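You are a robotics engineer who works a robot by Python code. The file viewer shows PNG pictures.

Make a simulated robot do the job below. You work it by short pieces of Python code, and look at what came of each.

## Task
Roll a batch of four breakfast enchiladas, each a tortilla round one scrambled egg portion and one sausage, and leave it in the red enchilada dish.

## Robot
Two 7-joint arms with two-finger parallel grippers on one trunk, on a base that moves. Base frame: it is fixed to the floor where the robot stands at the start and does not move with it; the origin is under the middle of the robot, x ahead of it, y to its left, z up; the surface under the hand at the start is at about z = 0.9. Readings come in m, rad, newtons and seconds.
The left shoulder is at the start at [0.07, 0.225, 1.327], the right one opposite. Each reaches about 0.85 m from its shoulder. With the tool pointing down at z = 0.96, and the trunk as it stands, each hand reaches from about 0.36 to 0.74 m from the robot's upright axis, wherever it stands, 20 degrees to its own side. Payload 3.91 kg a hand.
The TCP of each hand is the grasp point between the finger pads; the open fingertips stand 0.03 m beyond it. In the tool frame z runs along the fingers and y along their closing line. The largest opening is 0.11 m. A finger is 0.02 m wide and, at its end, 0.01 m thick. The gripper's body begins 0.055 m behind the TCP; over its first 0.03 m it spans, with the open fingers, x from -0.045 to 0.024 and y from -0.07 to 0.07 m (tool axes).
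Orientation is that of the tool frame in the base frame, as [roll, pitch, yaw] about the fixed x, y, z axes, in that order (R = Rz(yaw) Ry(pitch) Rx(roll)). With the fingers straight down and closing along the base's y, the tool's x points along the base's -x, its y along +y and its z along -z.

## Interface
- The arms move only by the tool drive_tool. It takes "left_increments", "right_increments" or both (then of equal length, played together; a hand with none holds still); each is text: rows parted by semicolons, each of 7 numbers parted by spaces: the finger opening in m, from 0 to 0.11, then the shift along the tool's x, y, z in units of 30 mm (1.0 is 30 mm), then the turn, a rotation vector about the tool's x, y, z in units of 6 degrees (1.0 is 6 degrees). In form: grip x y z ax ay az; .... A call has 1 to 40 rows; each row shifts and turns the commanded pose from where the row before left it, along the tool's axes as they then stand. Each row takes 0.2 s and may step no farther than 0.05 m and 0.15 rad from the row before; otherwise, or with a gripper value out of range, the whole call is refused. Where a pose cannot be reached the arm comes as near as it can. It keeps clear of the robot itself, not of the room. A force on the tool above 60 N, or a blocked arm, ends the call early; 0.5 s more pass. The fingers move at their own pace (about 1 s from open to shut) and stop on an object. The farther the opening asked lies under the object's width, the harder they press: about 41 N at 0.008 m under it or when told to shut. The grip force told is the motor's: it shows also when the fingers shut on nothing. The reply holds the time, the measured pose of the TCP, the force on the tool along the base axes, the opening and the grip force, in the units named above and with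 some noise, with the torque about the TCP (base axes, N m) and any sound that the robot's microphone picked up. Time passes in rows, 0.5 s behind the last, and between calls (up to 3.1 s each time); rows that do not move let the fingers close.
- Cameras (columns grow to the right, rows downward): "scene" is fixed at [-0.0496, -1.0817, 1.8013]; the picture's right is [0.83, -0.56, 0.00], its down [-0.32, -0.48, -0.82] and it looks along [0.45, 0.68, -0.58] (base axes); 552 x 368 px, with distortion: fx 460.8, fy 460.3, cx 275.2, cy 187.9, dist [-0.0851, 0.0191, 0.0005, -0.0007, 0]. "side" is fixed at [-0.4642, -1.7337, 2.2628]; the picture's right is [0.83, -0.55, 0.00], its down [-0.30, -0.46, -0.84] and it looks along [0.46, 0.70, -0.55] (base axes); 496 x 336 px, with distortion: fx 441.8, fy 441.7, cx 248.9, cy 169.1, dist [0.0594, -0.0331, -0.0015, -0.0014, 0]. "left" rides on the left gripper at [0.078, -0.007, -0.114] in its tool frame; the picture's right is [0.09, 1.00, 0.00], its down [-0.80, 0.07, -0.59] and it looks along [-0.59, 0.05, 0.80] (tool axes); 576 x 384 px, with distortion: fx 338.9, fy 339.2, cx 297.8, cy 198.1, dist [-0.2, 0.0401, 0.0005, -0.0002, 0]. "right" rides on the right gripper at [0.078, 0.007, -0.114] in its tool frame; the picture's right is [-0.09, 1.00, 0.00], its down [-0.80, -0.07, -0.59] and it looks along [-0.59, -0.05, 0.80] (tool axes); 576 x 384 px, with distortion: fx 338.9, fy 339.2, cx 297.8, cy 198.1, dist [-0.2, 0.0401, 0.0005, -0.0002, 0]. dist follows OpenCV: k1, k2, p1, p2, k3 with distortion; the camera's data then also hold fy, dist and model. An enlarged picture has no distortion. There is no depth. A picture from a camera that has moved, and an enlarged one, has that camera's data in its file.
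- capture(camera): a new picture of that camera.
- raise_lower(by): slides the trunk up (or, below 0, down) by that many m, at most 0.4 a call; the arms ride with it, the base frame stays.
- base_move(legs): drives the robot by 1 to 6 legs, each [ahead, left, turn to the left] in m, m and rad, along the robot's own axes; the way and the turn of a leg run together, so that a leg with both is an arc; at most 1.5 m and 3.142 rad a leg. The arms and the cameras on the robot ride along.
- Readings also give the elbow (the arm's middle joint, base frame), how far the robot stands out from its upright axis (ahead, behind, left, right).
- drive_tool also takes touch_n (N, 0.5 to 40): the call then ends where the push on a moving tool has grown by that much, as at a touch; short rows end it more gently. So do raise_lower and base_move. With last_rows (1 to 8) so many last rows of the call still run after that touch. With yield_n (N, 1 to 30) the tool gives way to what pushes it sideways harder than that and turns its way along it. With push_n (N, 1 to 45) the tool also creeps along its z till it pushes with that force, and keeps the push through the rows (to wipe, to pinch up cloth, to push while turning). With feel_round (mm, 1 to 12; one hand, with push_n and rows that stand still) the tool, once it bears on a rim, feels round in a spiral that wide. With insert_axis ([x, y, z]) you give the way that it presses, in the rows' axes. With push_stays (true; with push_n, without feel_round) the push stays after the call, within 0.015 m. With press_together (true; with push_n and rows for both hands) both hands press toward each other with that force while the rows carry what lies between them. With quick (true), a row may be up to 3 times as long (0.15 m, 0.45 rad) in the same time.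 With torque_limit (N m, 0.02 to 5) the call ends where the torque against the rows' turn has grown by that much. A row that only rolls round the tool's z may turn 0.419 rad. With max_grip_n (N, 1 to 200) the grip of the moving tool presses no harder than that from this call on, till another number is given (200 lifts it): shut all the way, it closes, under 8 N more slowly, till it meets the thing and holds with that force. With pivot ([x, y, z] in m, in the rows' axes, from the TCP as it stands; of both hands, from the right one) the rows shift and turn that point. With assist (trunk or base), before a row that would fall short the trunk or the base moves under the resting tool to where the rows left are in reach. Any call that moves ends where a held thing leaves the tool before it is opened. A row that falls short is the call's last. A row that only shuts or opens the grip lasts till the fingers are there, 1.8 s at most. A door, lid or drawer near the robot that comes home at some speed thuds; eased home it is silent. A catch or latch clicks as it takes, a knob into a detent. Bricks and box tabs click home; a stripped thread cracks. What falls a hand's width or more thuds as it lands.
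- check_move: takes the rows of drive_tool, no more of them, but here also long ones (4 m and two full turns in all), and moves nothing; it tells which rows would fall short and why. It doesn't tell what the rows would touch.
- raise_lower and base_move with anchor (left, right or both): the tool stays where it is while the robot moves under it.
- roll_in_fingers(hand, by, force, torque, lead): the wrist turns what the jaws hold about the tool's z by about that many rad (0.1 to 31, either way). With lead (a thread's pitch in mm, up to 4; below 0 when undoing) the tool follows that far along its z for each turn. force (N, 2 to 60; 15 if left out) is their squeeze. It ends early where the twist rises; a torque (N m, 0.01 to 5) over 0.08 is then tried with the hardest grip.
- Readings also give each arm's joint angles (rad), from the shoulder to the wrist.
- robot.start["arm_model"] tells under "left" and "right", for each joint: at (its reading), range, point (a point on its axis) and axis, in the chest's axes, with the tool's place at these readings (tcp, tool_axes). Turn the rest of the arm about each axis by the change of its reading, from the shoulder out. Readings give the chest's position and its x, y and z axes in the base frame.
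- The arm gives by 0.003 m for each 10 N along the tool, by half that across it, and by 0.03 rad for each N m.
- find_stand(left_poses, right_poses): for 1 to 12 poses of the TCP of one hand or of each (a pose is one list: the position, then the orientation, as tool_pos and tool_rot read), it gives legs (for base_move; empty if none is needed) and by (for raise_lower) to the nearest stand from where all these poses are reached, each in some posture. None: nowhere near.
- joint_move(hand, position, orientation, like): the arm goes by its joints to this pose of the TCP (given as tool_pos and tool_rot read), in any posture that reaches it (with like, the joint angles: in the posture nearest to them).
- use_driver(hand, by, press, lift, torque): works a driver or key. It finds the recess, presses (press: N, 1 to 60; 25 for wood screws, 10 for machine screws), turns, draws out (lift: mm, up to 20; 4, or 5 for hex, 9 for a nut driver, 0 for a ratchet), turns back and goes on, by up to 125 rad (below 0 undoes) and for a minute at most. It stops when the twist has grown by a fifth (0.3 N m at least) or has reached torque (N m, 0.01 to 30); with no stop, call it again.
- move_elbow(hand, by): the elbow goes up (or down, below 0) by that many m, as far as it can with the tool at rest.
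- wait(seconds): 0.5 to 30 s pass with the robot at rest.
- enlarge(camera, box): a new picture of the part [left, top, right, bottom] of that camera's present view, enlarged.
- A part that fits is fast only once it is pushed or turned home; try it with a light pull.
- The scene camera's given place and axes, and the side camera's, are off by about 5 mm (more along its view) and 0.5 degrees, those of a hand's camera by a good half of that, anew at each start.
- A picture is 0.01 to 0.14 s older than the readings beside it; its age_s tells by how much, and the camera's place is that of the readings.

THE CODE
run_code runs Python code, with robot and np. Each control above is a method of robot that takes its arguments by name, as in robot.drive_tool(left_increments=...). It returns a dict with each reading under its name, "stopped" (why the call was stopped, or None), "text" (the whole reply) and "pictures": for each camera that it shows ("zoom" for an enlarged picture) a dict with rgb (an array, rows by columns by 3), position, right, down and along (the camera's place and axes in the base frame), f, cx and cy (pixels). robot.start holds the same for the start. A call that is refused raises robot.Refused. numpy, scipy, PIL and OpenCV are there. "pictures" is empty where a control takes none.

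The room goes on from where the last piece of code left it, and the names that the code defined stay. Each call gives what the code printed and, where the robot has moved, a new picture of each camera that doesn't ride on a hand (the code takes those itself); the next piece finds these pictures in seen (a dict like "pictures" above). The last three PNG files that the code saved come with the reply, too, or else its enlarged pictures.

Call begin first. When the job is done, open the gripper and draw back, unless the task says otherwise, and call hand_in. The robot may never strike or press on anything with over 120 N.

Request:
begin()

```text
The code runs in /workdir/runs/start0.
clock: 0.0
left_tool_pos: [0.5082, 0.066, 1.244]
left_tool_rot: [3.141, 0.001, 3.141]
left_force: [-0.1, 0.0, 0.0]
left_wrist_torque: [-0.01, -0.01, -0.01]
left_gripper_width: 0.1101
left_gripper_force: 0.0
left_joint angles: [2.253, 0.262, -1.965, 1.47, -1.461, 0.668, 2.683]
left_elbow: [0.3029, 0.2837, 1.5062]
right_tool_pos: [0.4732, -0.4049, 1.3229]
right_tool_rot: [3.141, 0.003, 3.141]
right_force: [0.0, -0.4, 0.3]
right_wrist_torque: [0.01, -0.03, -0.01]
right_gripper_width: 0.1103
right_gripper_force: 0.0
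right_joint angles: [-0.318, 2.552, 0.298, 1.463, -1.464, 0.927, 1.841]
right_elbow: [0.1681, -0.3873, 1.5608]
trunk travel left (down, up): [-0.822, 0.118]
robot x, y, heading: [-0.0001, -0.0013, 0.006]
stands out: [0.559, 0.265, 0.358, 0.475]
chest position: [0.0053, -0.0022, 1.3273]
chest axes: [[1.0, 0.0, -0.0041], [0.0, 1.0, 0.0012], [0.0041, -0.0012, 1.0]]
at 0 s; pictures: scene, side
```

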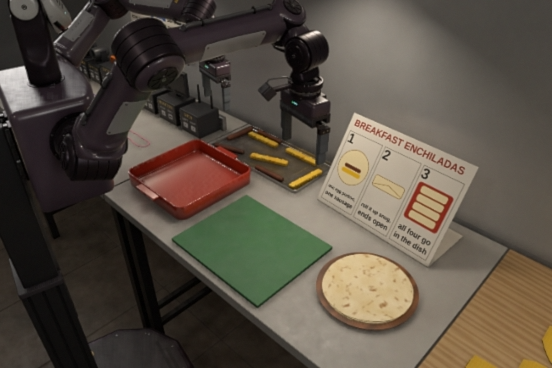

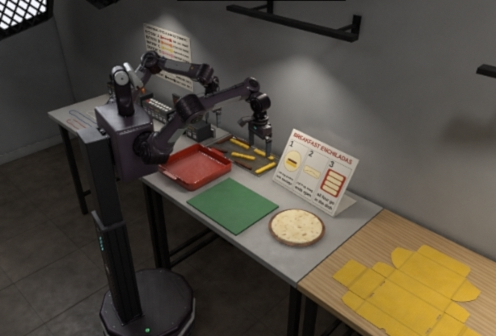

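```python
from PIL import Image
import cv2, os
def save(p, name):
    Image.fromarray(p['rgb']).save(name)
r=robot.enlarge(camera='scene', box=[310,100,490,270]); save(r['pictures']['zoom'],'card.png'); print(r['text'])
r=robot.capture(camera='left'); save(r['pictures']['left'],'l.png'); print({k:v for k,v in r['pictures']['left'].items() if k!='rgb'})
r=robot.capture(camera='right'); save(r['pictures']['right'],'r.png');print({k:v for k,v in r['pictures']['right'].items() if k!='rgb'})
print(robot.start.keys())
print(robot.start['arm_model'])
```

```text
2.14 times; it has an f, cx and cy of its own
{'position': array([0.4289, 0.0577, 1.3586]), 'right': array([-0.0881,  0.9961,  0.0017]), 'down': array([0.8014, 0.0698, 0.5941]), 'along': array([ 0.5916,  0.0537, -0.8044]), 'f': 338.9, 'cx': 297.8, 'cy': 198.1, 'fy': 339.2, 'dist': array([-0.2   ,  0.0401,  0.0005, -0.0002,  0.    ]), 'model': 'radial', 'age_s': 0.021}
{'position': array([ 0.3944, -0.3976,  1.4368]), 'right': array([0.0887, 0.996 , 0.0019]), 'down': array([ 0.7999, -0.0723,  0.5957]), 'along': array([ 0.5935, -0.0512, -0.8032]), 'f': 338.9, 'cx': 297.8, 'cy': 198.1, 'fy': 339.2, 'dist': array([-0.2   ,  0.0401,  0.0005, -0.0002,  0.    ]), 'model': 'radial', 'age_s': 0.051}
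dict_keys(['stopped', 'text', 'clock', 'left_tool_pos', 'left_tool_rot', 'left_force', 'left_wrist_torque', 'left_gripper_width', 'left_gripper_force', 'left_joint angles', 'left_elbow', 'right_tool_pos', 'right_tool_rot', 'right_force', 'right_wrist_torque', 'right_gripper_width', 'right_gripper_force', 'right_joint angles', 'right_elbow', 'trunk travel left (down, up)', 'robot x, y, heading', 'stands out', 'chest position', 'chest axes', 'pictures', 'arm_model'])
{'left': {'at': [2.25392, 0.26145, -1.96454, 1.46904, -1.46102, 0.66776, 2.68275], 'range': [[-1.15192, 2.96706], [-0.40143, 2.56563], [-2.56563, 2.56563], [0.03491, 2.51327], [-1.46608, 1.46608], [-2.00713, 2.00713], [-3.00197, 3.00197]], 'point': [[0.0645, 0.1566, 0.0003], [0.0645, 0.2266, 0.0002], [0.1317, 0.25, 0.0553], [0.2971, 0.2866, 0.1811], [0.4541, 0.0481, 0.1704], [0.4961, 0.0686, 0.1118], [0.4965, 0.0685, 0.0568]], 'axis': [[0.0, -1.0, 0.0012], [-0.6344, 0.001, 0.773], [-0.7467, -0.2593, -0.6125], [0.5092, 0.3697, -0.7772], [-0.6994, -0.3486, -0.624], [-0.4428, 0.8966, -0.0046], [-0.0075, 0.0014, 1.0]], 'slides': [False, False, False, False, False, False, False], 'tcp': [0.4976, 0.0683, -0.0782], 'tool_axes': [[-1.0, 0.0001, -0.0075], [0.0001, 1.0, -0.0014], [0.0075, -0.0014, -1.0]]}, 'right': {'at': [-0.31695, 2.55219, 0.29932, 1.46346, -1.46433, 0.92712, 1.8415], 'range': [[-1.15192, 2.96706], [-0.40143, 2.56563], [-2.56563, 2.56563], [0.03491, 2.51327], [-1.46608, 1.46608], [-2.00713, 2.00713], [-3.00197, 3.00197]], 'point': [[0.0645, -0.1534, 0.0007], [0.0645, -0.2234, 0.0007], [0.0876, -0.2733, 0.072], [0.1605, -0.3849, 0.2355], [0.4432, -0.344, 0.2364], [0.4598, -0.4019, 0.1916], [0.4604, -0.4019, 0.1366]], 'axis': [[0.0, -1.0, 0.0012], [-0.9514, 0.0004, 0.3078], [0.2559, -0.5549, 0.7916], [-0.117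, 0.7951, 0.5951], [0.1516, -0.5779, 0.8019], [0.9635, 0.2675, 0.0107], [0.0112, -0.0005, -0.9999]], 'slides': [False, False, False, False, False, False, False], 'tcp': [0.4619, -0.4019, 0.0016], 'tool_axes': [[-0.9999, 0.0, -0.0112], [0.0, 1.0, -0.0005], [0.0112, -0.0005, -0.9999]]}}
at 0 s; pictures: card.png, l.png, r.png
```

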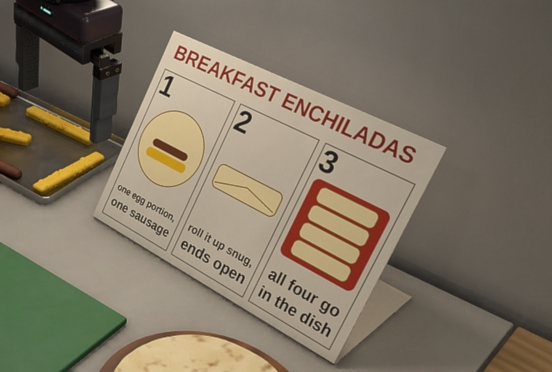

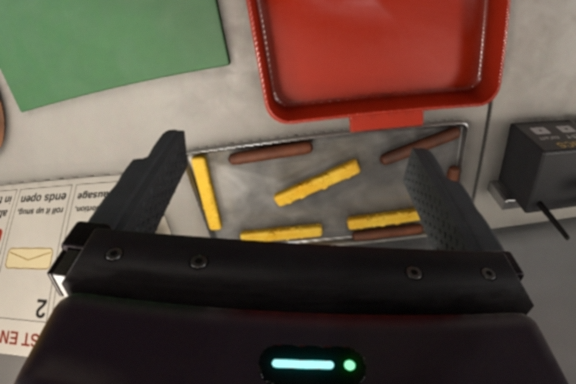

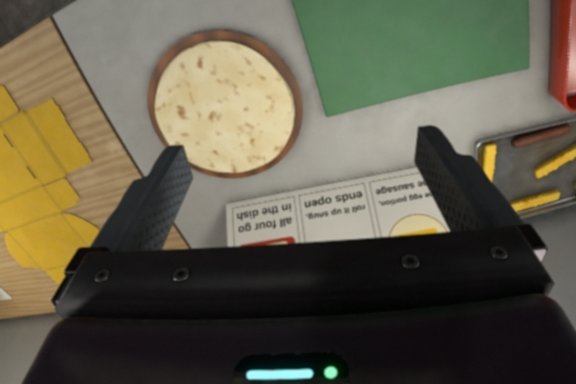

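```python
from scipy.spatial.transform import Rotation as Rot
def Kd(p):
    K=np.array([[p['f'],0,p['cx']],[0,p.get('fy',p['f']),p['cy']],[0,0,1.]])
    d=np.array(p.get('dist',np.zeros(5)),float) if p.get('dist',None) is not None else np.zeros(5)
    return K,d
def Rc(p): return np.array([p['right'],p['down'],p['along']],float)
def ray(p,uv):
    K,d=Kd(p)
    n=cv2.undistortPointsIter(np.array(uv,float).reshape(-1,1,2),K,d,None,None,(3,100,1e-9)).reshape(-1,2)
    v=np.c_[n,np.ones(len(n))]@Rc(p)
    return v/np.linalg.norm(v,axis=1,keepdims=True)
def unp(p,uv,z):
    v=ray(p,uv); o=np.array(p['position'])
    t=(z-o[2])/v[:,2]
    r=o+v*t[:,None]
    return r[0] if np.ndim(uv)==1 else r
def proj(p,P):
    K,d=Kd(p)
    P=np.array(P,float); one=P.ndim==1
    q=(P.reshape(-1,3)-np.array(p['position']))@Rc(p).T
    x=q[:,0]/q[:,2]; y=q[:,1]/q[:,2]; r2=x*x+y*y
    k=1+d[0]*r2+d[1]*r2*r2+d[4]*r2**3
    xd=x*k+2*d[2]*x*y+d[3]*(r2+2*x*x); yd=y*k+d[2]*(r2+2*y*y)+2*d[3]*x*y
    uv=np.c_[K[0,0]*xd+K[0,2],K[1,1]*yd+K[1,2]]
    uv[(q[:,2]<=0)|(r2>2.5)]=-1000
    return uv[0] if one else uv
def tri(obs):
    A=np.zeros((3,3));b=np.zeros(3)
    for p,uv in obs:
        v=ray(p,uv)[0];M=np.eye(3)-np.outer(v,v);A+=M;b+=M@np.array(p['position'])
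    X=np.linalg.solve(A,b)
    return X,[np.round(proj(p,X)-np.array(uv),1) for p,uv in obs]
def ortho(p,z,xr,yr,res=0.001,grid=0.05,name=None):
    # image up = +x, image left = +y
    xs=np.arange(xr[1],xr[0],-res); ys=np.arange(yr[1],yr[0],-res)
    X,Y=np.meshgrid(xs,ys,indexing='ij')
    uv=proj(p,np.c_[X.ravel(),Y.ravel(),np.full(X.size,z)]).reshape(*X.shape,2).astype(np.float32)
    im=cv2.remap(np.ascontiguousarray(p['rgb']),uv[...,0],uv[...,1],cv2.INTER_CUBIC)
    if grid:
        ov=im.copy()
        for x in np.arange(np.ceil(xr[0]/grid)*grid,xr[1],grid):
            r=int(round((xr[1]-x)/res)); cv2.line(ov,(0,r),(im.shape[1],r),(0,255,255),1)
        for y in np.arange(np.ceil(yr[0]/grid)*grid,yr[1],grid):
            c=int(round((yr[1]-y)/res)); cv2.line(ov,(c,0),(c,im.shape[0]),(0,255,255),1)
        im=cv2.addWeighted(ov,0.35,im,0.65,0)
        for x in np.arange(np.ceil(xr[0]/grid)*grid,xr[1],grid):
            r=int(round((xr[1]-x)/res)); cv2.putText(im,'%.2f'%x,(2,r-2),0,0.4,(0,255,255),1)
        for y in np.arange(np.ceil(yr[0]/grid)*grid,yr[1],grid):
            c=int(round((yr[1]-y)/res)); cv2.putText(im,'%.2f'%y,(c+2,12),0,0.4,(0,255,255),1)
    if name: Image.fromarray(im).save(name)
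    return im
def cap(c):
    return robot.capture(camera=c)['pictures'][c]
def zoom(c,box):
    return robot.enlarge(camera=c,box=[int(b) for b in box])['pictures']['zoom']
L0=cap('left');R0=cap('right');S0=cap('scene');D0=cap('side')
print(tri([(L0,(22,109)),(R0,(327,115)),(S0,(332,247))]))
print(tri([(L0,(229,63)),(R0,(529,68)),(S0,(246,195))]))
ortho(S0,0.9,(0.15,0.9),(-0.75,0.45),0.00125,name='a.png')
ortho(R0,0.9,(0.15,0.9),(-0.75,0.45),0.00125,name='b.png')
ortho(L0,0.9,(0.15,0.9),(-0.75,0.45),0.00125,name='c.png');
```

```text
(array([ 0.62093373, -0.36834174,  0.90818376]), [array([-0.1, -0.3]), array([-0.3,  1.6]), array([-0.7,  0.3])])
(array([ 0.54607981, -0.02108396,  0.91272523]), [array([ 0.2, -0.2]), array([-0.9,  0.5]), array([-0.4, -0.2])])
at 0 s; pictures: a.png, b.png, c.png
```

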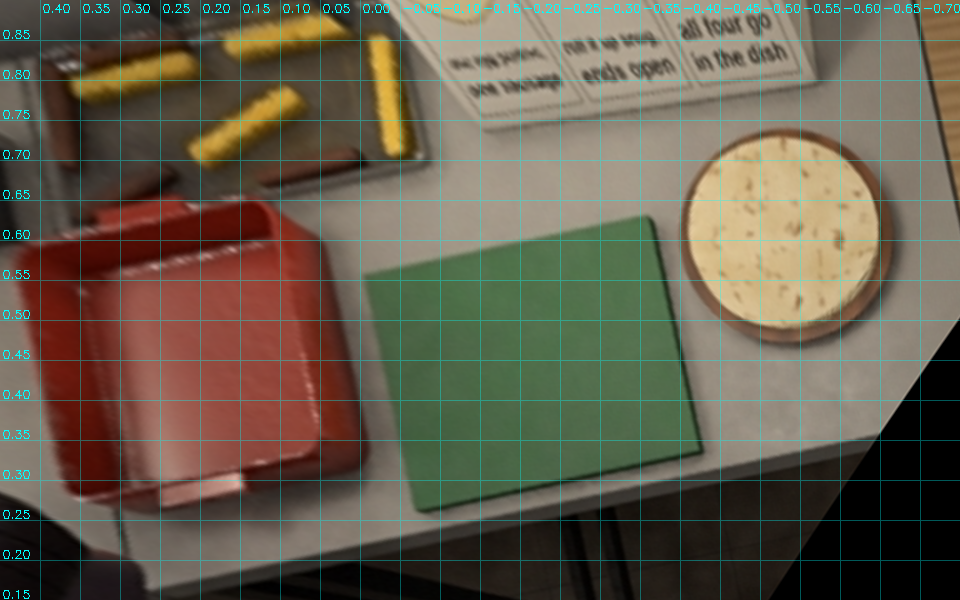

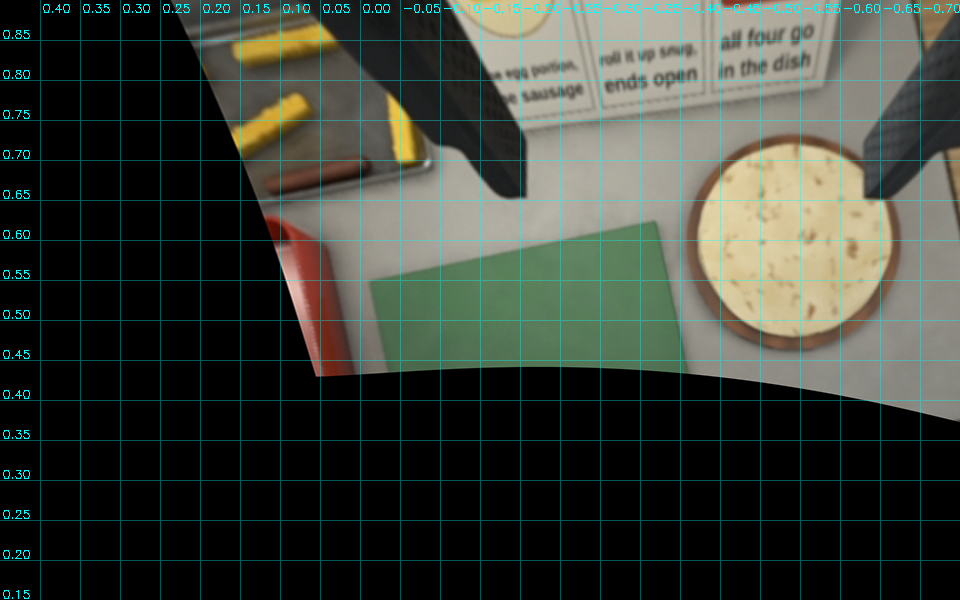

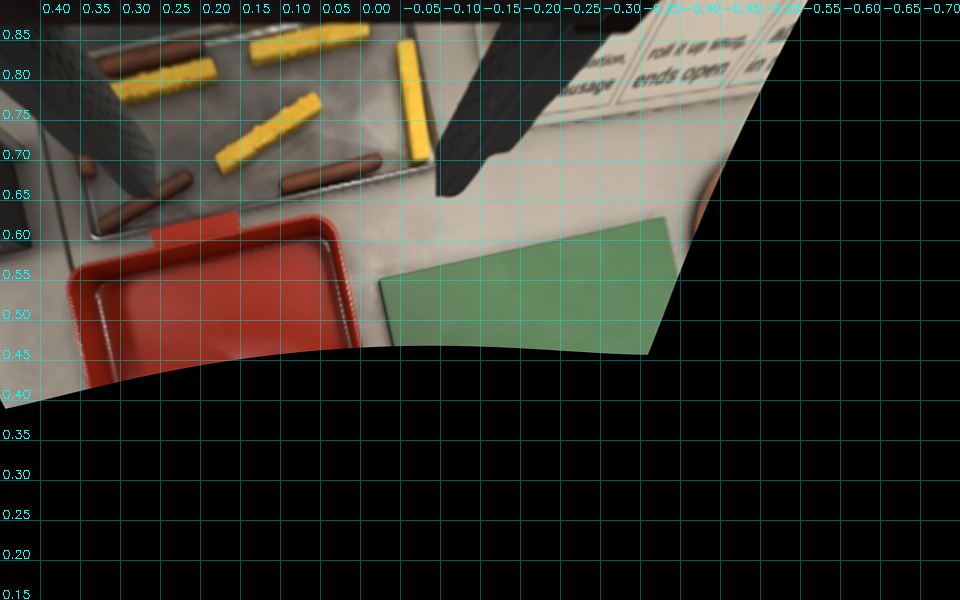

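```python
z=zoom('scene',[305,243,431,339]); save(z,'a.png')
z=zoom('scene',[120,110,330,230]); save(z,'b.png')
z=zoom('right',[120,20,350,185]); save(z,'c.png')
```

```text
at 0 s; pictures: a.png, b.png, c.png
```

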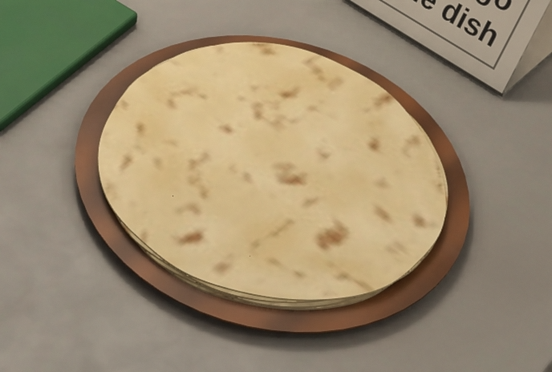

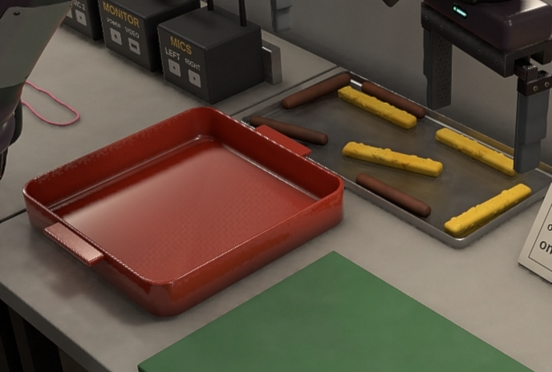

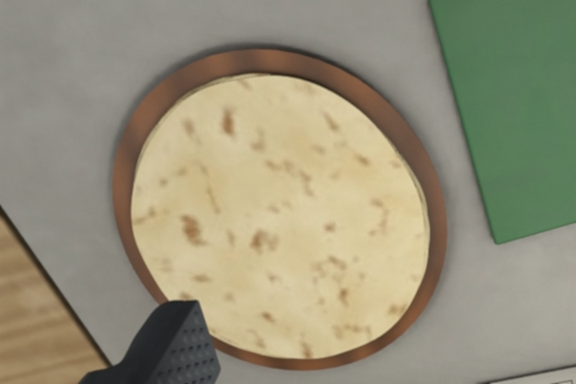

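```python
import time
ST=dict(robot.start)
def upd(r):
    for k,v in r.items():
        if k not in('pictures',): ST[k]=v
    return r
def pose(h):
    return np.array(ST[h+'_tool_pos'],float), Rot.from_euler('xyz',ST[h+'_tool_rot']).as_matrix()
RD=np.diag([-1.,1,-1])
def Rz(a): return Rot.from_euler('z',a,degrees=True).as_matrix()
def Ry(a): return Rot.from_euler('y',a,degrees=True).as_matrix()
def Rx(a): return Rot.from_euler('x',a,degrees=True).as_matrix()
def Rdown(psi=0,ty=0,tx=0): return Rz(psi)@RD@Rx(tx)@Ry(ty)
def eul(R): return list(Rot.from_matrix(R).as_euler('xyz'))
GR={'left':0.11,'right':0.11}
def interp(p0,R0,p1,R1,n):
    rv=Rot.from_matrix(R0.T@R1).as_rotvec()
    return [(p0+(p1-p0)*k/n, R0@Rot.from_rotvec(rv*k/n).as_matrix()) for k in range(1,n+1)]
def nsteps(p0,R0,p1,R1,v,w):
    return max(1,int(np.ceil(max(np.linalg.norm(p1-p0)/v, Rot.from_matrix(R0.T@R1).magnitude()/w)-1e-6)))
def rows_from(p,R,seq):
    out=[]
    for q,Q,g in seq:
        d=R.T@(q-p)/0.03; a=Rot.from_matrix(R.T@Q).as_rotvec()/np.radians(6)
        out.append('%.4f %.4f %.4f %.4f %.4f %.4f %.4f'%(g,*d,*a)); p,R=q,Q
    return out
def plan(h,wps,v=0.03,w=0.12,start=None):
    p,R=start if start else pose(h); g=GR[h]; seq=[]
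    for wp in wps:
        q=p if wp[0] is None else np.array(wp[0],float); Q=R if (len(wp)<2 or wp[1] is None) else wp[1]
        g1=g if (len(wp)<3 or wp[2] is None) else wp[2]
        n=wp[3] if len(wp)>3 else nsteps(p,R,q,Q,v,w)
        for k,(a,b) in enumerate(interp(p,R,q,Q,n)): seq.append((a,b,g+(g1-g)*(k+1)/n))
        p,R,g=q,Q,g1
    return seq
def show(h=None):
    for hh in ([h] if h else ['left','right']):
        print(hh,'pos',ST[hh+'_tool_pos'],'rot',ST[hh+'_tool_rot'],'F',ST[hh+'_force'],'w',ST[hh+'_gripper_width'],'gf',ST[hh+'_gripper_force'],'t',ST['clock'],'stop',ST['stopped'])
def extra(r):
    keys=[k for k in r.keys()]
    for l in r['text'].split('\n'):
        if l.split(':')[0] not in robot.start.keys(): print('  >>',l)
def mv(h,wps,v=0.03,w=0.12,start=None,quiet=False,**kw):
    seq=plan(h,wps,v,w,start); p,R=start if start else pose(h)
    rows=rows_from(p,R,seq)
    for i in range(0,len(rows),40):
        r=upd(robot.drive_tool(**{h+'_increments':';'.join(rows[i:i+40])},**kw))
        GR[h]=seq[min(i+39,len(seq)-1)][2]
        extra(r)
        if r['stopped']: break
    if not quiet: show(h)
    return r
def chk(h,wps,v=0.05,w=0.15):
    seq=plan(h,wps,v,w); p,R=pose(h)
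    r=robot.check_move(**{h+'_increments':';'.join(rows_from(p,R,seq))})
    print(r['text']); return r
chk('right',[([0.52,-0.5,1.12],Rdown(0))])
r=mv('right',[([0.52,-0.5,1.12],Rdown(0))]); print(r['text'])
R1=cap('right'); save(R1,'a.png')
```

```text
every row is in reach
  >> right joints allow a turn about the tool's z of: [1.222, -5.236]
right pos [0.5174, -0.4982, 1.1214] rot [3.139, 0.001, 3.141] F [0.4, 0.5, -0.3] w 0.1103 gf 0.0 t 2.8 stop None
clock: 2.8
left_tool_pos: [0.5082, 0.0658, 1.2444]
left_tool_rot: [3.141, -0.001, 3.141]
left_force: [-0.4, 0.7, 0.4]
left_wrist_torque: [0.01, -0.01, -0.03]
left_gripper_width: 0.1101
left_gripper_force: 0.0
left_joint angles: [2.255, 0.262, -1.965, 1.47, -1.463, 0.67, 2.681]
left_elbow: [0.3029, 0.2837, 1.5062]
right_tool_pos: [0.5174, -0.4982, 1.1214]
right_tool_rot: [3.139, 0.001, 3.141]
right_force: [0.4, 0.5, -0.3]
right_wrist_torque: [0.01, 0.01, -0.01]
right_gripper_width: 0.1103
right_gripper_force: 0.0
right_joint angles: [-0.737, 2.347, 0.236, 1.332, -1.033, 0.681, 1.92]
right_elbow: [0.2267, -0.4343, 1.4734]
right joints allow a turn about the tool's z of: [1.222, -5.236]
trunk travel left (down, up): [-0.822, 0.118]
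robot x, y, heading: [-0.0001, -0.0013, 0.006]
stands out: [0.565, 0.265, 0.357, 0.569]
chest position: [0.0064, -0.003, 1.3263]
chest axes: [[1.0, 0.0, -0.0045], [0.0, 1.0, 0.0017], [0.0045, -0.0017, 1.0]]
at 3 s; pictures: scene, side, a.png
```

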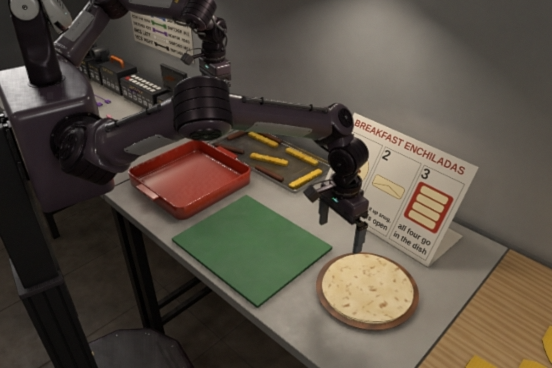

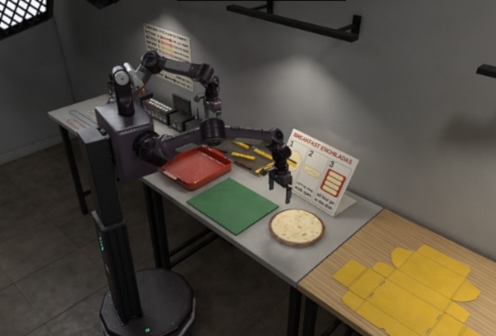

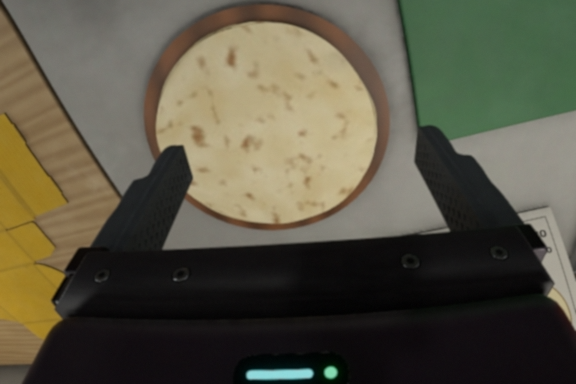

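```python
t0=time.time()
r=mv('right',[([0.43,-0.53,0.99],Rdown(0))])
R2=cap('right'); save(R2,'a.png')
z=zoom('right',[200,40,400,173]); save(z,'b.png')
print(time.time()-t0)
```

```text
>> right joints allow a turn about the tool's z of: [1.222, -5.411]
right pos [0.4301, -0.5308, 0.9897] rot [3.139, 0.001, 3.141] F [-0.2, -0.1, -0.1] w 0.1103 gf 0.0 t 4.6 stop None
4.417510032653809
at 5 s; pictures: scene, side, a.png, b.png
```

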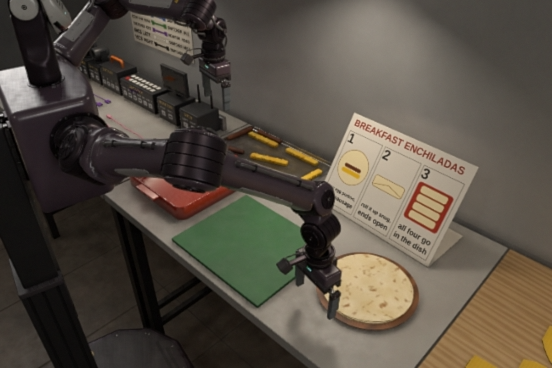

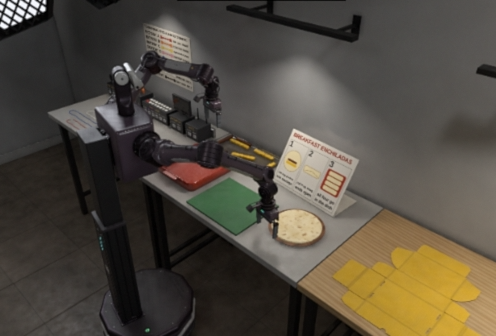

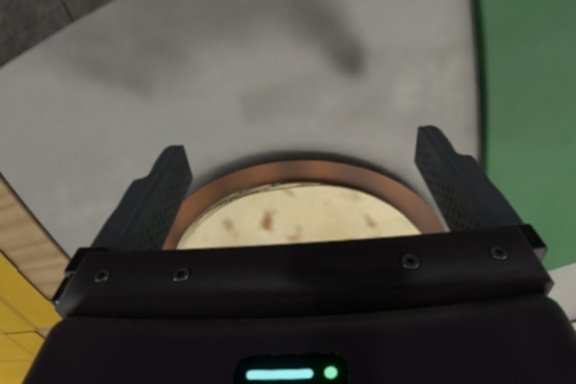

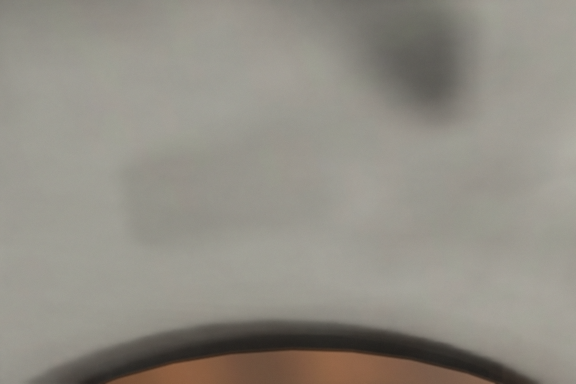

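```python
z=zoom('right',[200,140,350,240]); save(z,'b.png')
print(tri([(R2,(268,220)),(R1,(232,58)),(R0,(202,62))]))
print(tri([(R1,(198,133)),(R0,(182,112))]))
print(tri([(R2,(372,220)),(R1,(313,57))]))
ortho(R1,0.915,(0.42,0.75),(-0.72,-0.35),0.0005,name='a.png');
```

```text
(array([ 0.50950709, -0.55760533,  0.91272175]), [array([ 1. , -0.8]), array([ 1.5, -1.3]), array([-1.3,  1.2])])
(array([ 0.59736699, -0.62083183,  0.88138234]), [array([ 0.2, -0.2]), array([-0.1,  0.1])])
(array([ 0.51686159, -0.48311029,  0.91375078]), [array([-1.1,  0.4]), array([ 0.9, -0.4])])
at 5 s; pictures: b.png, a.png
```

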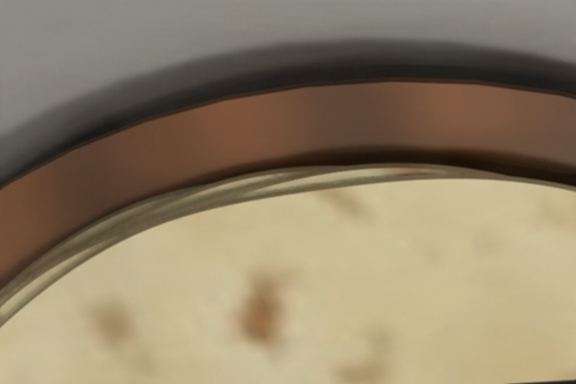

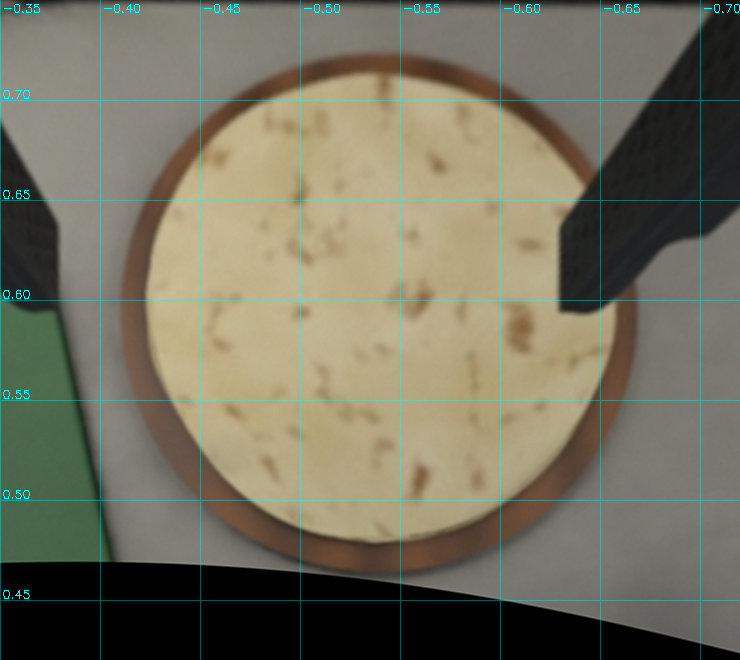

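```python
t0=time.time()
mv('right',[([0.42,-0.53,0.95],Rdown(0),0.03)])
mv('right',[([0.42,-0.53,0.92],Rdown(0),0.03)],v=0.002,touch_n=2)
mv('right',[([0.42,-0.53,0.97],Rdown(0),0.03),([0.46,-0.30,0.97],Rdown(0),0.03),([0.46,-0.30,0.955],Rdown(0),0.03)])
mv('right',[([0.46,-0.30,0.925],Rdown(0),0.03)],v=0.002,touch_n=2)
save(cap('right'),'a.png')
mv('right',[([0.46,-0.30,1.0],Rdown(0),0.03)])
print(time.time()-t0)
```

```text
>> right joints allow a turn about the tool's z of: [1.222, -5.411]
right pos [0.4224, -0.5299, 0.9495] rot [-3.14, 0.001, -3.141] F [0.2, -0.2, 0.4] w 0.0303 gf 0.1 t 5.9 stop None
  >> right joints allow a turn about the tool's z of: [1.222, -5.411]
  >> stopped in row 12 (right hand): the force on the tool changed by as much as was asked; the commanded pose now lies on the row's line, as far along as the tool got
right pos [0.4175, -0.5279, 0.9303] rot [-3.14, 0.001, -3.141] F [0.7, 0.6, 2.0] w 0.0303 gf 0.2 t 8.7 stop stopped in row 12 (right hand): the force on the tool changed by as much as was asked; the commanded pose now lies on the row's line, as far along as the tool got
  >> right joints allow a turn about the tool's z of: [0.524, -5.585]
right pos [0.4601, -0.3019, 0.9543] rot [-3.14, 0.0, -3.141] F [-0.7, 0.5, 0.4] w 0.0303 gf 0.1 t 11.4 stop None
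  >> right joints allow a turn about the tool's z of: [0.524, -5.585]
  >> stopped in row 8 (right hand): the force on the tool changed by as much as was asked; the commanded pose now lies on the row's line, as far along as the tool got
right pos [0.4605, -0.3023, 0.943] rot [-3.14, 0.001, -3.141] F [-0.1, 0.1, 0.5] w 0.0303 gf 0.0 t 13.5 stop stopped in row 8 (right hand): the force on the tool changed by as much as was asked; the commanded pose now lies on the row's line, as far along as the tool got
  >> right joints allow a turn about the tool's z of: [0.524, -5.585]
right pos [0.4606, -0.2997, 0.9992] rot [3.135, -0.007, -3.141] F [0.2, -0.5, -0.2] w 0.0303 gf 0.0 t 14.4 stop None
10.974183797836304
at 14 s; pictures: scene, side, a.png
```

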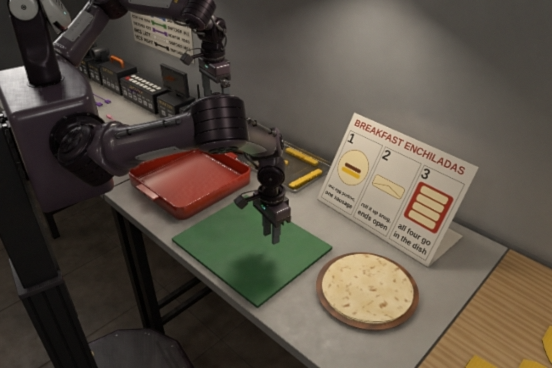

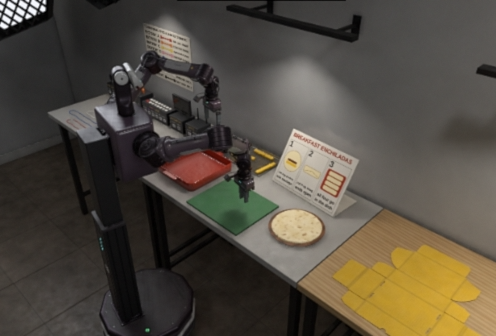

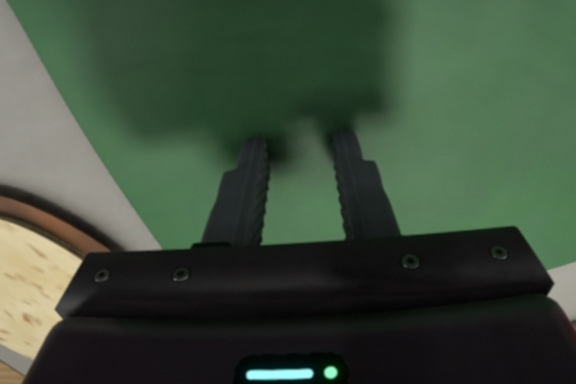

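```python
CMD={}
def sync(h=None):
    for hh in ([h] if h else ['left','right']): CMD[hh]=pose(hh)
upd(robot.wait(seconds=0.5)); sync(); show()
def extra(r):
    for l in r['text'].split('\n'):
        if l.split(':')[0] not in robot.start.keys() and 'joints allow' not in l: print('  >>',l)
def show(h=None):
    for hh in ([h] if h else ['left','right']):
        print(hh,'pos',ST[hh+'_tool_pos'],'rot',ST[hh+'_tool_rot'],'F',ST[hh+'_force'],'w',ST[hh+'_gripper_width'],'gf',ST[hh+'_gripper_force'],'t',ST['clock'])
def mv(h,wps,v=0.03,w=0.12,quiet=False,**kw):
    start=CMD[h]
    seq=plan(h,wps,v,w,start); rows=rows_from(*start,seq)
    for i in range(0,len(rows),40):
        r=upd(robot.drive_tool(**{h+'_increments':';'.join(rows[i:i+40])},**kw))
        last=seq[min(i+39,len(seq)-1)]
        GR[h]=last[2]; CMD[h]=(last[0],last[1])
        extra(r)
        if r['stopped'] or 'push_n' in kw or 'yield_n' in kw or 'short' in r['text']:
            sync(h)
            if r['stopped']: break
    if not quiet: show(h)
    return r
def chk(h,wps,v=0.05,w=0.15):
    seq=plan(h,wps,v,w,CMD[h])
    r=robot.check_move(**{h+'_increments':';'.join(rows_from(*CMD[h],seq))})
    print(r['text']); return r
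def enh(p,name,g=0.5):
    Image.fromarray((255*(p['rgb']/255.)**g).astype(np.uint8)).save(name)
enh(zoom('side',[60,160,330,336]),'a.png')
enh(zoom('scene',[0,160,310,368]),'b.png')
```

```text
left pos [0.5079, 0.0663, 1.2441] rot [3.141, -0.001, 3.141] F [0.1, -0.7, -0.3] w 0.1101 gf 0.0 t 14.9 stop None
right pos [0.4607, -0.3005, 0.9988] rot [3.137, -0.006, -3.141] F [-0.4, 0.2, 0.0] w 0.0303 gf 0.0 t 14.9 stop None
at 15 s; pictures: scene, side, a.png, b.png
```

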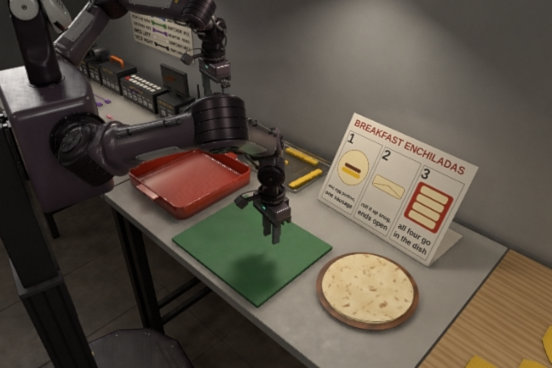

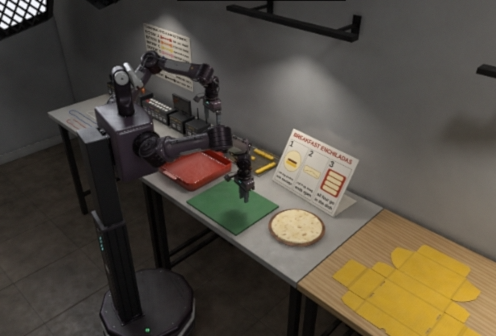

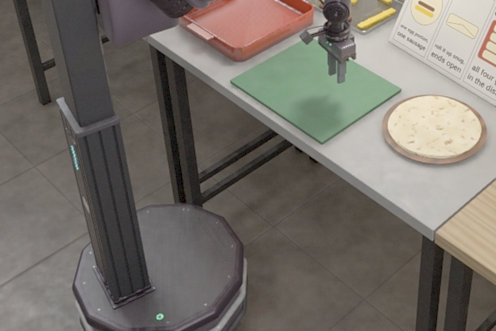

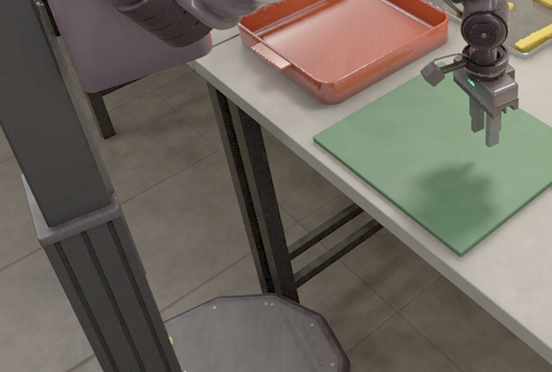

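```python
TH=12.0; RT=Rz(TH)
def T(u,v,z): return RT@np.array([u,v,z],float)
def Ti(P): return np.array(P,float)@RT
def RTd(psi=0,ty=0,tx=0): return Rdown(TH+psi,ty,tx)
def orthoT(p,z,ur,vr,res=0.0005,grid=0.05,name=None):
    q=dict(p); 
    for k in('position','right','down','along'): q[k]=Ti(p[k])
    return ortho(q,z,ur,vr,res,grid,name)
def base_to(u,v,hd=TH,**kw):
    x,y,h=ST['robot x, y, heading']; P=T(u,v,0)
    d=Rz(-np.degrees(h))@(P-np.array([x,y,0])); dh=np.radians(hd)-h
    legs=[[float(d[0]),float(d[1]),0.]]
    if abs(dh)>0.02: legs.append([0,0,float(dh)])
    r=upd(robot.base_move(legs=legs,**kw)); extra(r)
    r=upd(robot.wait(seconds=0.5)); sync()
    x,y,h=ST['robot x, y, heading']; print('base',np.round(Ti([x,y,0]),4),np.degrees(h))
def showT(h=None):
    for hh in ([h] if h else ['left','right']):
        p,R=pose(hh); e=Rot.from_matrix(RD.T@RT.T@R).as_rotvec(degrees=True)
        print(hh,'uvz',np.round(Ti(p),4),'rv',np.round(e,1),'F',np.round(Ti(ST[hh+'_force']),1),'w',ST[hh+'_gripper_width'],'gf',ST[hh+'_gripper_force'],'t',ST['clock'])
show=showT
mv('right',[([0.46,-0.30,1.1],Rdown(0),0.11)])
base_to(-0.02,-0.2); show()
chk('left',[(T(0.66,0.0,1.16),RTd(0,0))])
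```

```text
right uvz [ 0.3879 -0.3894  1.1004] rv [ 0.1  0.1 11.9] F [ 0.3 -0.5 -0.3] w 0.1102 gf 0.0 t 16.5
base [-0.0197 -0.1999  0.    ] 11.802930579694959
left uvz [ 0.489  -0.1348  1.2451] rv [-0.   0.1  0.3] F [-0.7  0.2 -0.1] w 0.1101 gf 0.1 t 20.0
right uvz [ 0.437  -0.5009  1.0998] rv [0.1 0.  0.2] F [ 0.5 -0.2  0. ] w 0.1102 gf 0.0 t 20.0
left hand would fall short: row 5 (row 5: joint 3 at its end (1 is at the shoulder); short by 0.013 m and 0.0 rad; another posture of the arm reaches the last pose; with assist the robot looks for a place from which the rows are in reach)
at 20 s; pictures: scene, side
```

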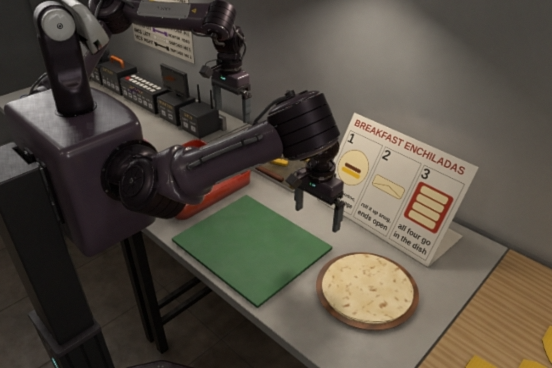

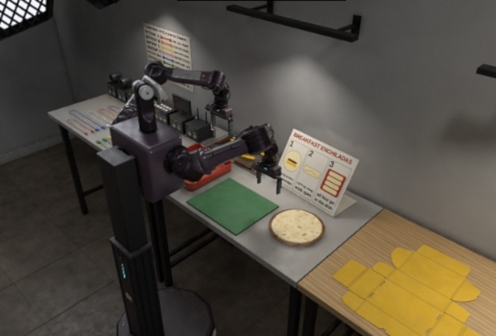

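```python
from scipy.optimize import least_squares
AM=robot.start['arm_model']
def fk(h,q,chest=None,full=False):
    m=AM[h]; R=np.eye(3); t=np.zeros(3); pts=[]
    for i in range(7):
        a=np.array(m['axis'][i]); a=a/np.linalg.norm(a); p=np.array(m['point'][i])
        pts.append(R@p+t)
        Ri=Rot.from_rotvec(a*(q[i]-m['at'][i])).as_matrix()
        t=R@(p-Ri@p)+t; R=R@Ri
    C=np.array(ST['chest axes']).T; c=np.array(ST['chest position']) if chest is None else chest
    P=C@(R@np.array(m['tcp'])+t)+c; RR=C@R@np.array(m['tool_axes']).T
    if full: return P,RR,[C@p+c for p in pts]
    return P,RR
def ik(h,P,R,q0,chest=None):
    lo,hi=np.array(AM[h]['range']).T; mid=(lo+hi)/2; half=(hi-lo)/2
    def f(q):
        p,r=fk(h,q,chest)
        return np.r_[(p-P)*100,Rot.from_matrix(r.T@R).as_rotvec()*20,0.15*((q-mid)/half)**3]
    s=least_squares(f,np.clip(q0,lo+1e-3,hi-1e-3),bounds=(lo,hi))
    p,r=fk(h,s.x,chest)
    return s.x,np.linalg.norm(p-P),Rot.from_matrix(r.T@R).magnitude()
for h in('left','right'):
    print(np.round(fk(h,ST[h+'_joint angles'])[0],4),ST[h+'_tool_pos'],ST[h+'_joint angles'])
rng=np.random.default_rng(0)
for tgt in [T(0.58,0.0,1.1),T(0.7,-0.05,0.95),T(0.39,-0.3,0.95)]:
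    print('tgt')
    sols=[]
    for k in range(14):
        lo,hi=np.array(AM['left']['range']).T
        q,e,a=ik('left',tgt,RTd(),rng.uniform(lo,hi))
        if e<0.005 and not any(np.abs(q-s).max()<0.2 for s in sols):
            sols.append(q); print(np.round(q,2),round(e,4),np.round(Ti(fk('left',q,full=True)[2][3]),2))
```

```text
[ 0.5001 -0.0305  1.2453] [0.5063, -0.0302, 1.2451] [2.253, 0.26, -1.965, 1.468, -1.463, 0.668, 2.681]
[ 0.5272 -0.3972  1.1021] [0.5316, -0.3991, 1.0998] [-0.719, 2.316, 0.564, 1.927, -1.094, 0.393, 2.482]
tgt
[ 1.96  0.38 -2.21  1.19 -1.25  0.51  2.36] 0.0 [0.32 0.12 1.42]
[ 2.08 -0.4   2.45  1.26  1.06  0.64 -2.38] 0.0 [ 0.3  -0.08  1.45]
tgt
tgt
[ 1.43 -0.11 -1.78  1.31 -1.34 -0.09  3.  ] 0.0 [ 0.34 -0.03  1.28]
[ 0.32 -0.19 -0.86  1.51  0.41 -1.89  0.49] 0.0 [ 0.16 -0.05  1.05]
at 20 s; pictures: none, as the robot has not moved
```

```python
chk('left',[(T(0.58,-0.02,1.10),RTd(0,-15))])
mv('left',[(T(0.58,-0.02,1.10),RTd(0,-15))])
L1=cap('left'); save(L1,'a.png'); print(np.round(pose('left')[1],2))
orthoT(L1,0.915,(0.55,0.92),(-0.28,0.25),0.0006,name='b.png');
```

```text
every row is in reach
left uvz [ 0.5765 -0.02    1.0986] rv [ -0.1 -15.1   0.1] F [0.3 0.5 0.2] w 0.1101 gf 0.1 t 22.0
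[[-0.94 -0.21  0.25]
 [-0.2   0.98  0.06]
 [-0.26  0.   -0.97]]
at 22 s; pictures: scene, side, a.png, b.png
```

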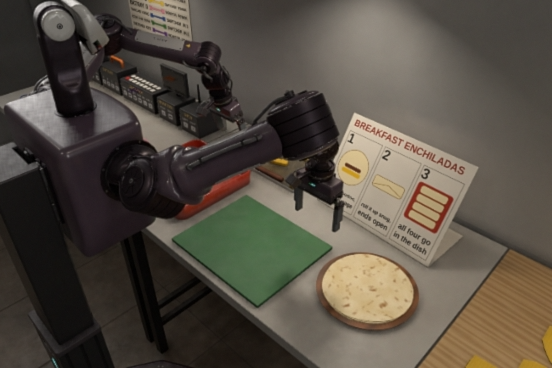

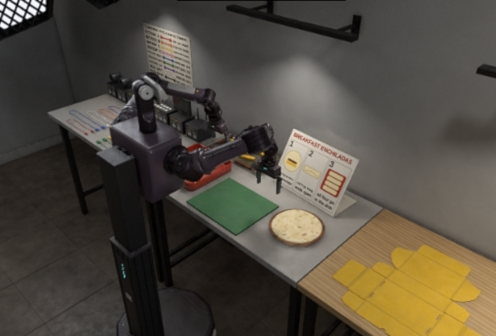

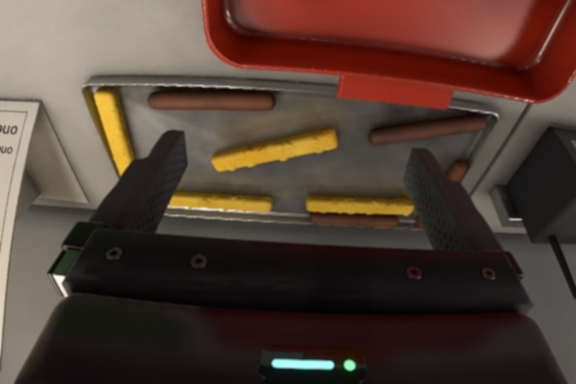

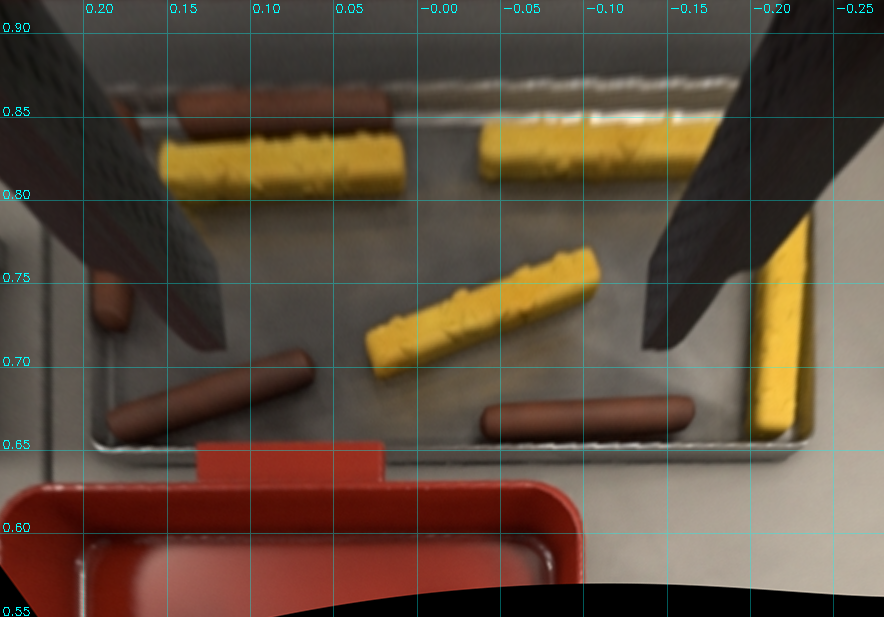

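```python
def zat(c,P,half=0.12,name=None):
    p={'scene':S0,'side':D0}.get(c) or cap(c)
    uv=proj(p,P); d=np.dot(np.array(P)-np.array(p['position']),p['along'])
    H,W=p['rgb'].shape[:2]
    a=max(half/d*p['f'],W/12); b=a*H/W
    cx=np.clip(uv[0],a,W-a); cy=np.clip(uv[1],b,H-b)
    z=zoom(c,[cx-a,cy-b,cx+a,cy+b])
    if name: save(z,name)
    return z
mv('left',[(T(0.45,0.05,1.15),RTd(0,0))])
mv('right',[(T(0.471,-0.570,1.0),RTd(),0.04),(T(0.471,-0.570,0.958),RTd(),0.04)])
mv('right',[(T(0.471,-0.570,0.935),)],v=0.0015,touch_n=1.5)
save(cap('right'),'a.png'); zat('scene',T(0.471,-0.59,0.93),0.13,'b.png');
```

```text
left uvz [0.4457 0.0495 1.151 ] rv [ 0.1 -0.3 -0.2] F [0.2 0.7 0.5] w 0.1101 gf 0.1 t 24.3
right uvz [ 0.4706 -0.5693  0.9585] rv [0.  0.3 0. ] F [0.8 0.9 0.5] w 0.0403 gf 0.1 t 26.2
  >> stopped in row 10 (right hand): the force on the tool changed by as much as was asked; the commanded pose now lies on the row's line, as far along as the tool got
right uvz [ 0.471  -0.57    0.9471] rv [0.1 0.3 0. ] F [-0.1  0.8  1.1] w 0.0403 gf 0.1 t 28.7
at 29 s; pictures: scene, side, a.png, b.png
```

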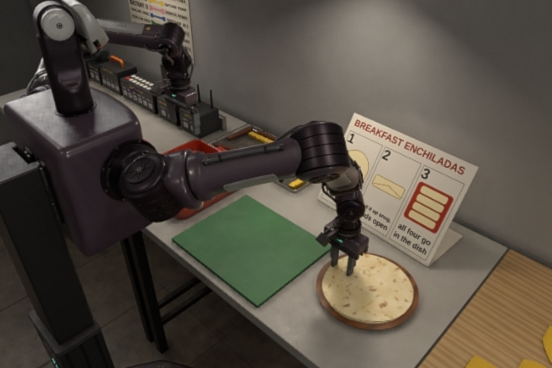

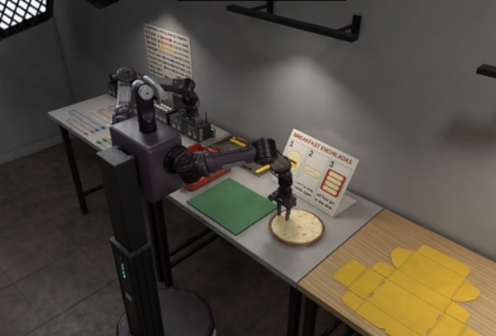

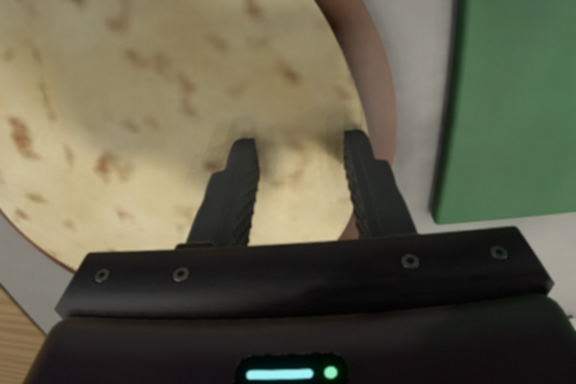

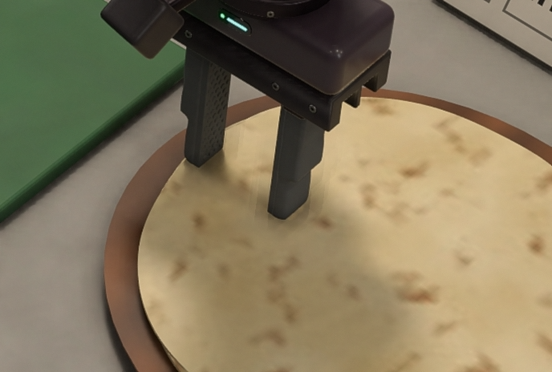

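```python
t0=time.time()
mv('right',[(None,None,0.04,3),(None,None,0.022,4),(None,None,0.022,1)],push_n=2,max_grip_n=12)
save(cap('right'),'a.png'); zat('scene',T(0.471,-0.59,0.93),0.13,'b.png'); print(time.time()-t0)
```

```text
>> left_mean force: [0.14, -0.04, -0.03]
  >> right_mean force: [0.14, -0.21, 1.96]
right uvz [ 0.4706 -0.5694  0.9469] rv [0.3 0.  0.2] F [-0.2 -0.4  1.9] w 0.0253 gf 0.0 t 32.8
55.02158737182617
at 33 s; pictures: scene, side, a.png, b.png
```

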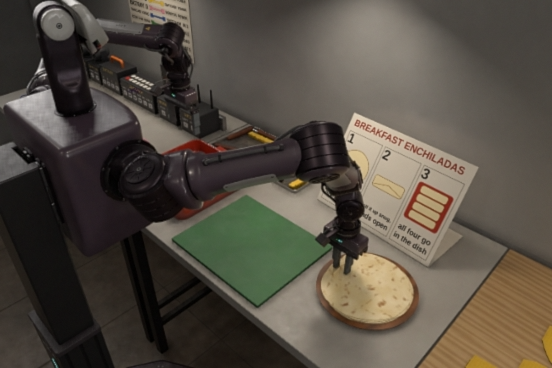

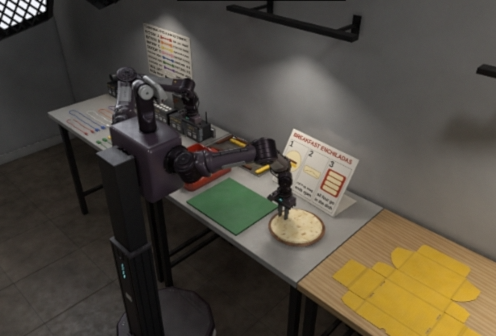

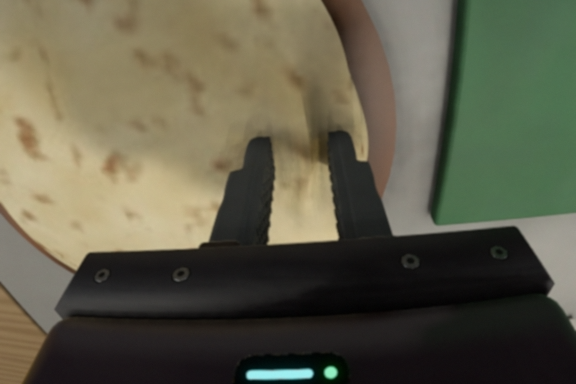

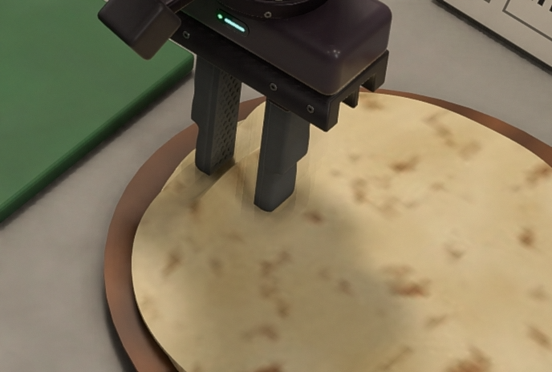

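```python
t0=time.time()
mv('right',[(None,None,0.0,1),(None,None,0.0,2)],max_grip_n=12)
save(cap('right'),'a.png')
mv('right',[(T(0.471,-0.570,0.985),)],v=0.01)
save(cap('right'),'b.png'); zat('scene',T(0.471,-0.59,0.93),0.15,'c.png'); print(time.time()-t0)
```

```text
>> left_mean force: [0.05, -0.01, 0.08]
  >> right_mean force: [0.04, 0.14, 1.19]
right uvz [ 0.4717 -0.5705  0.9469] rv [ 0.1  0.2 -0. ] F [-0.4  1.2  1.1] w 0.0034 gf 18.5 t 35.1
right uvz [ 0.4696 -0.5707  0.9841] rv [ 0.1  0.1 -0. ] F [ 0.5  0.4 -1. ] w 0.0034 gf 18.4 t 36.3
54.296005725860596
at 36 s; pictures: scene, side, a.png, b.png, c.png
```

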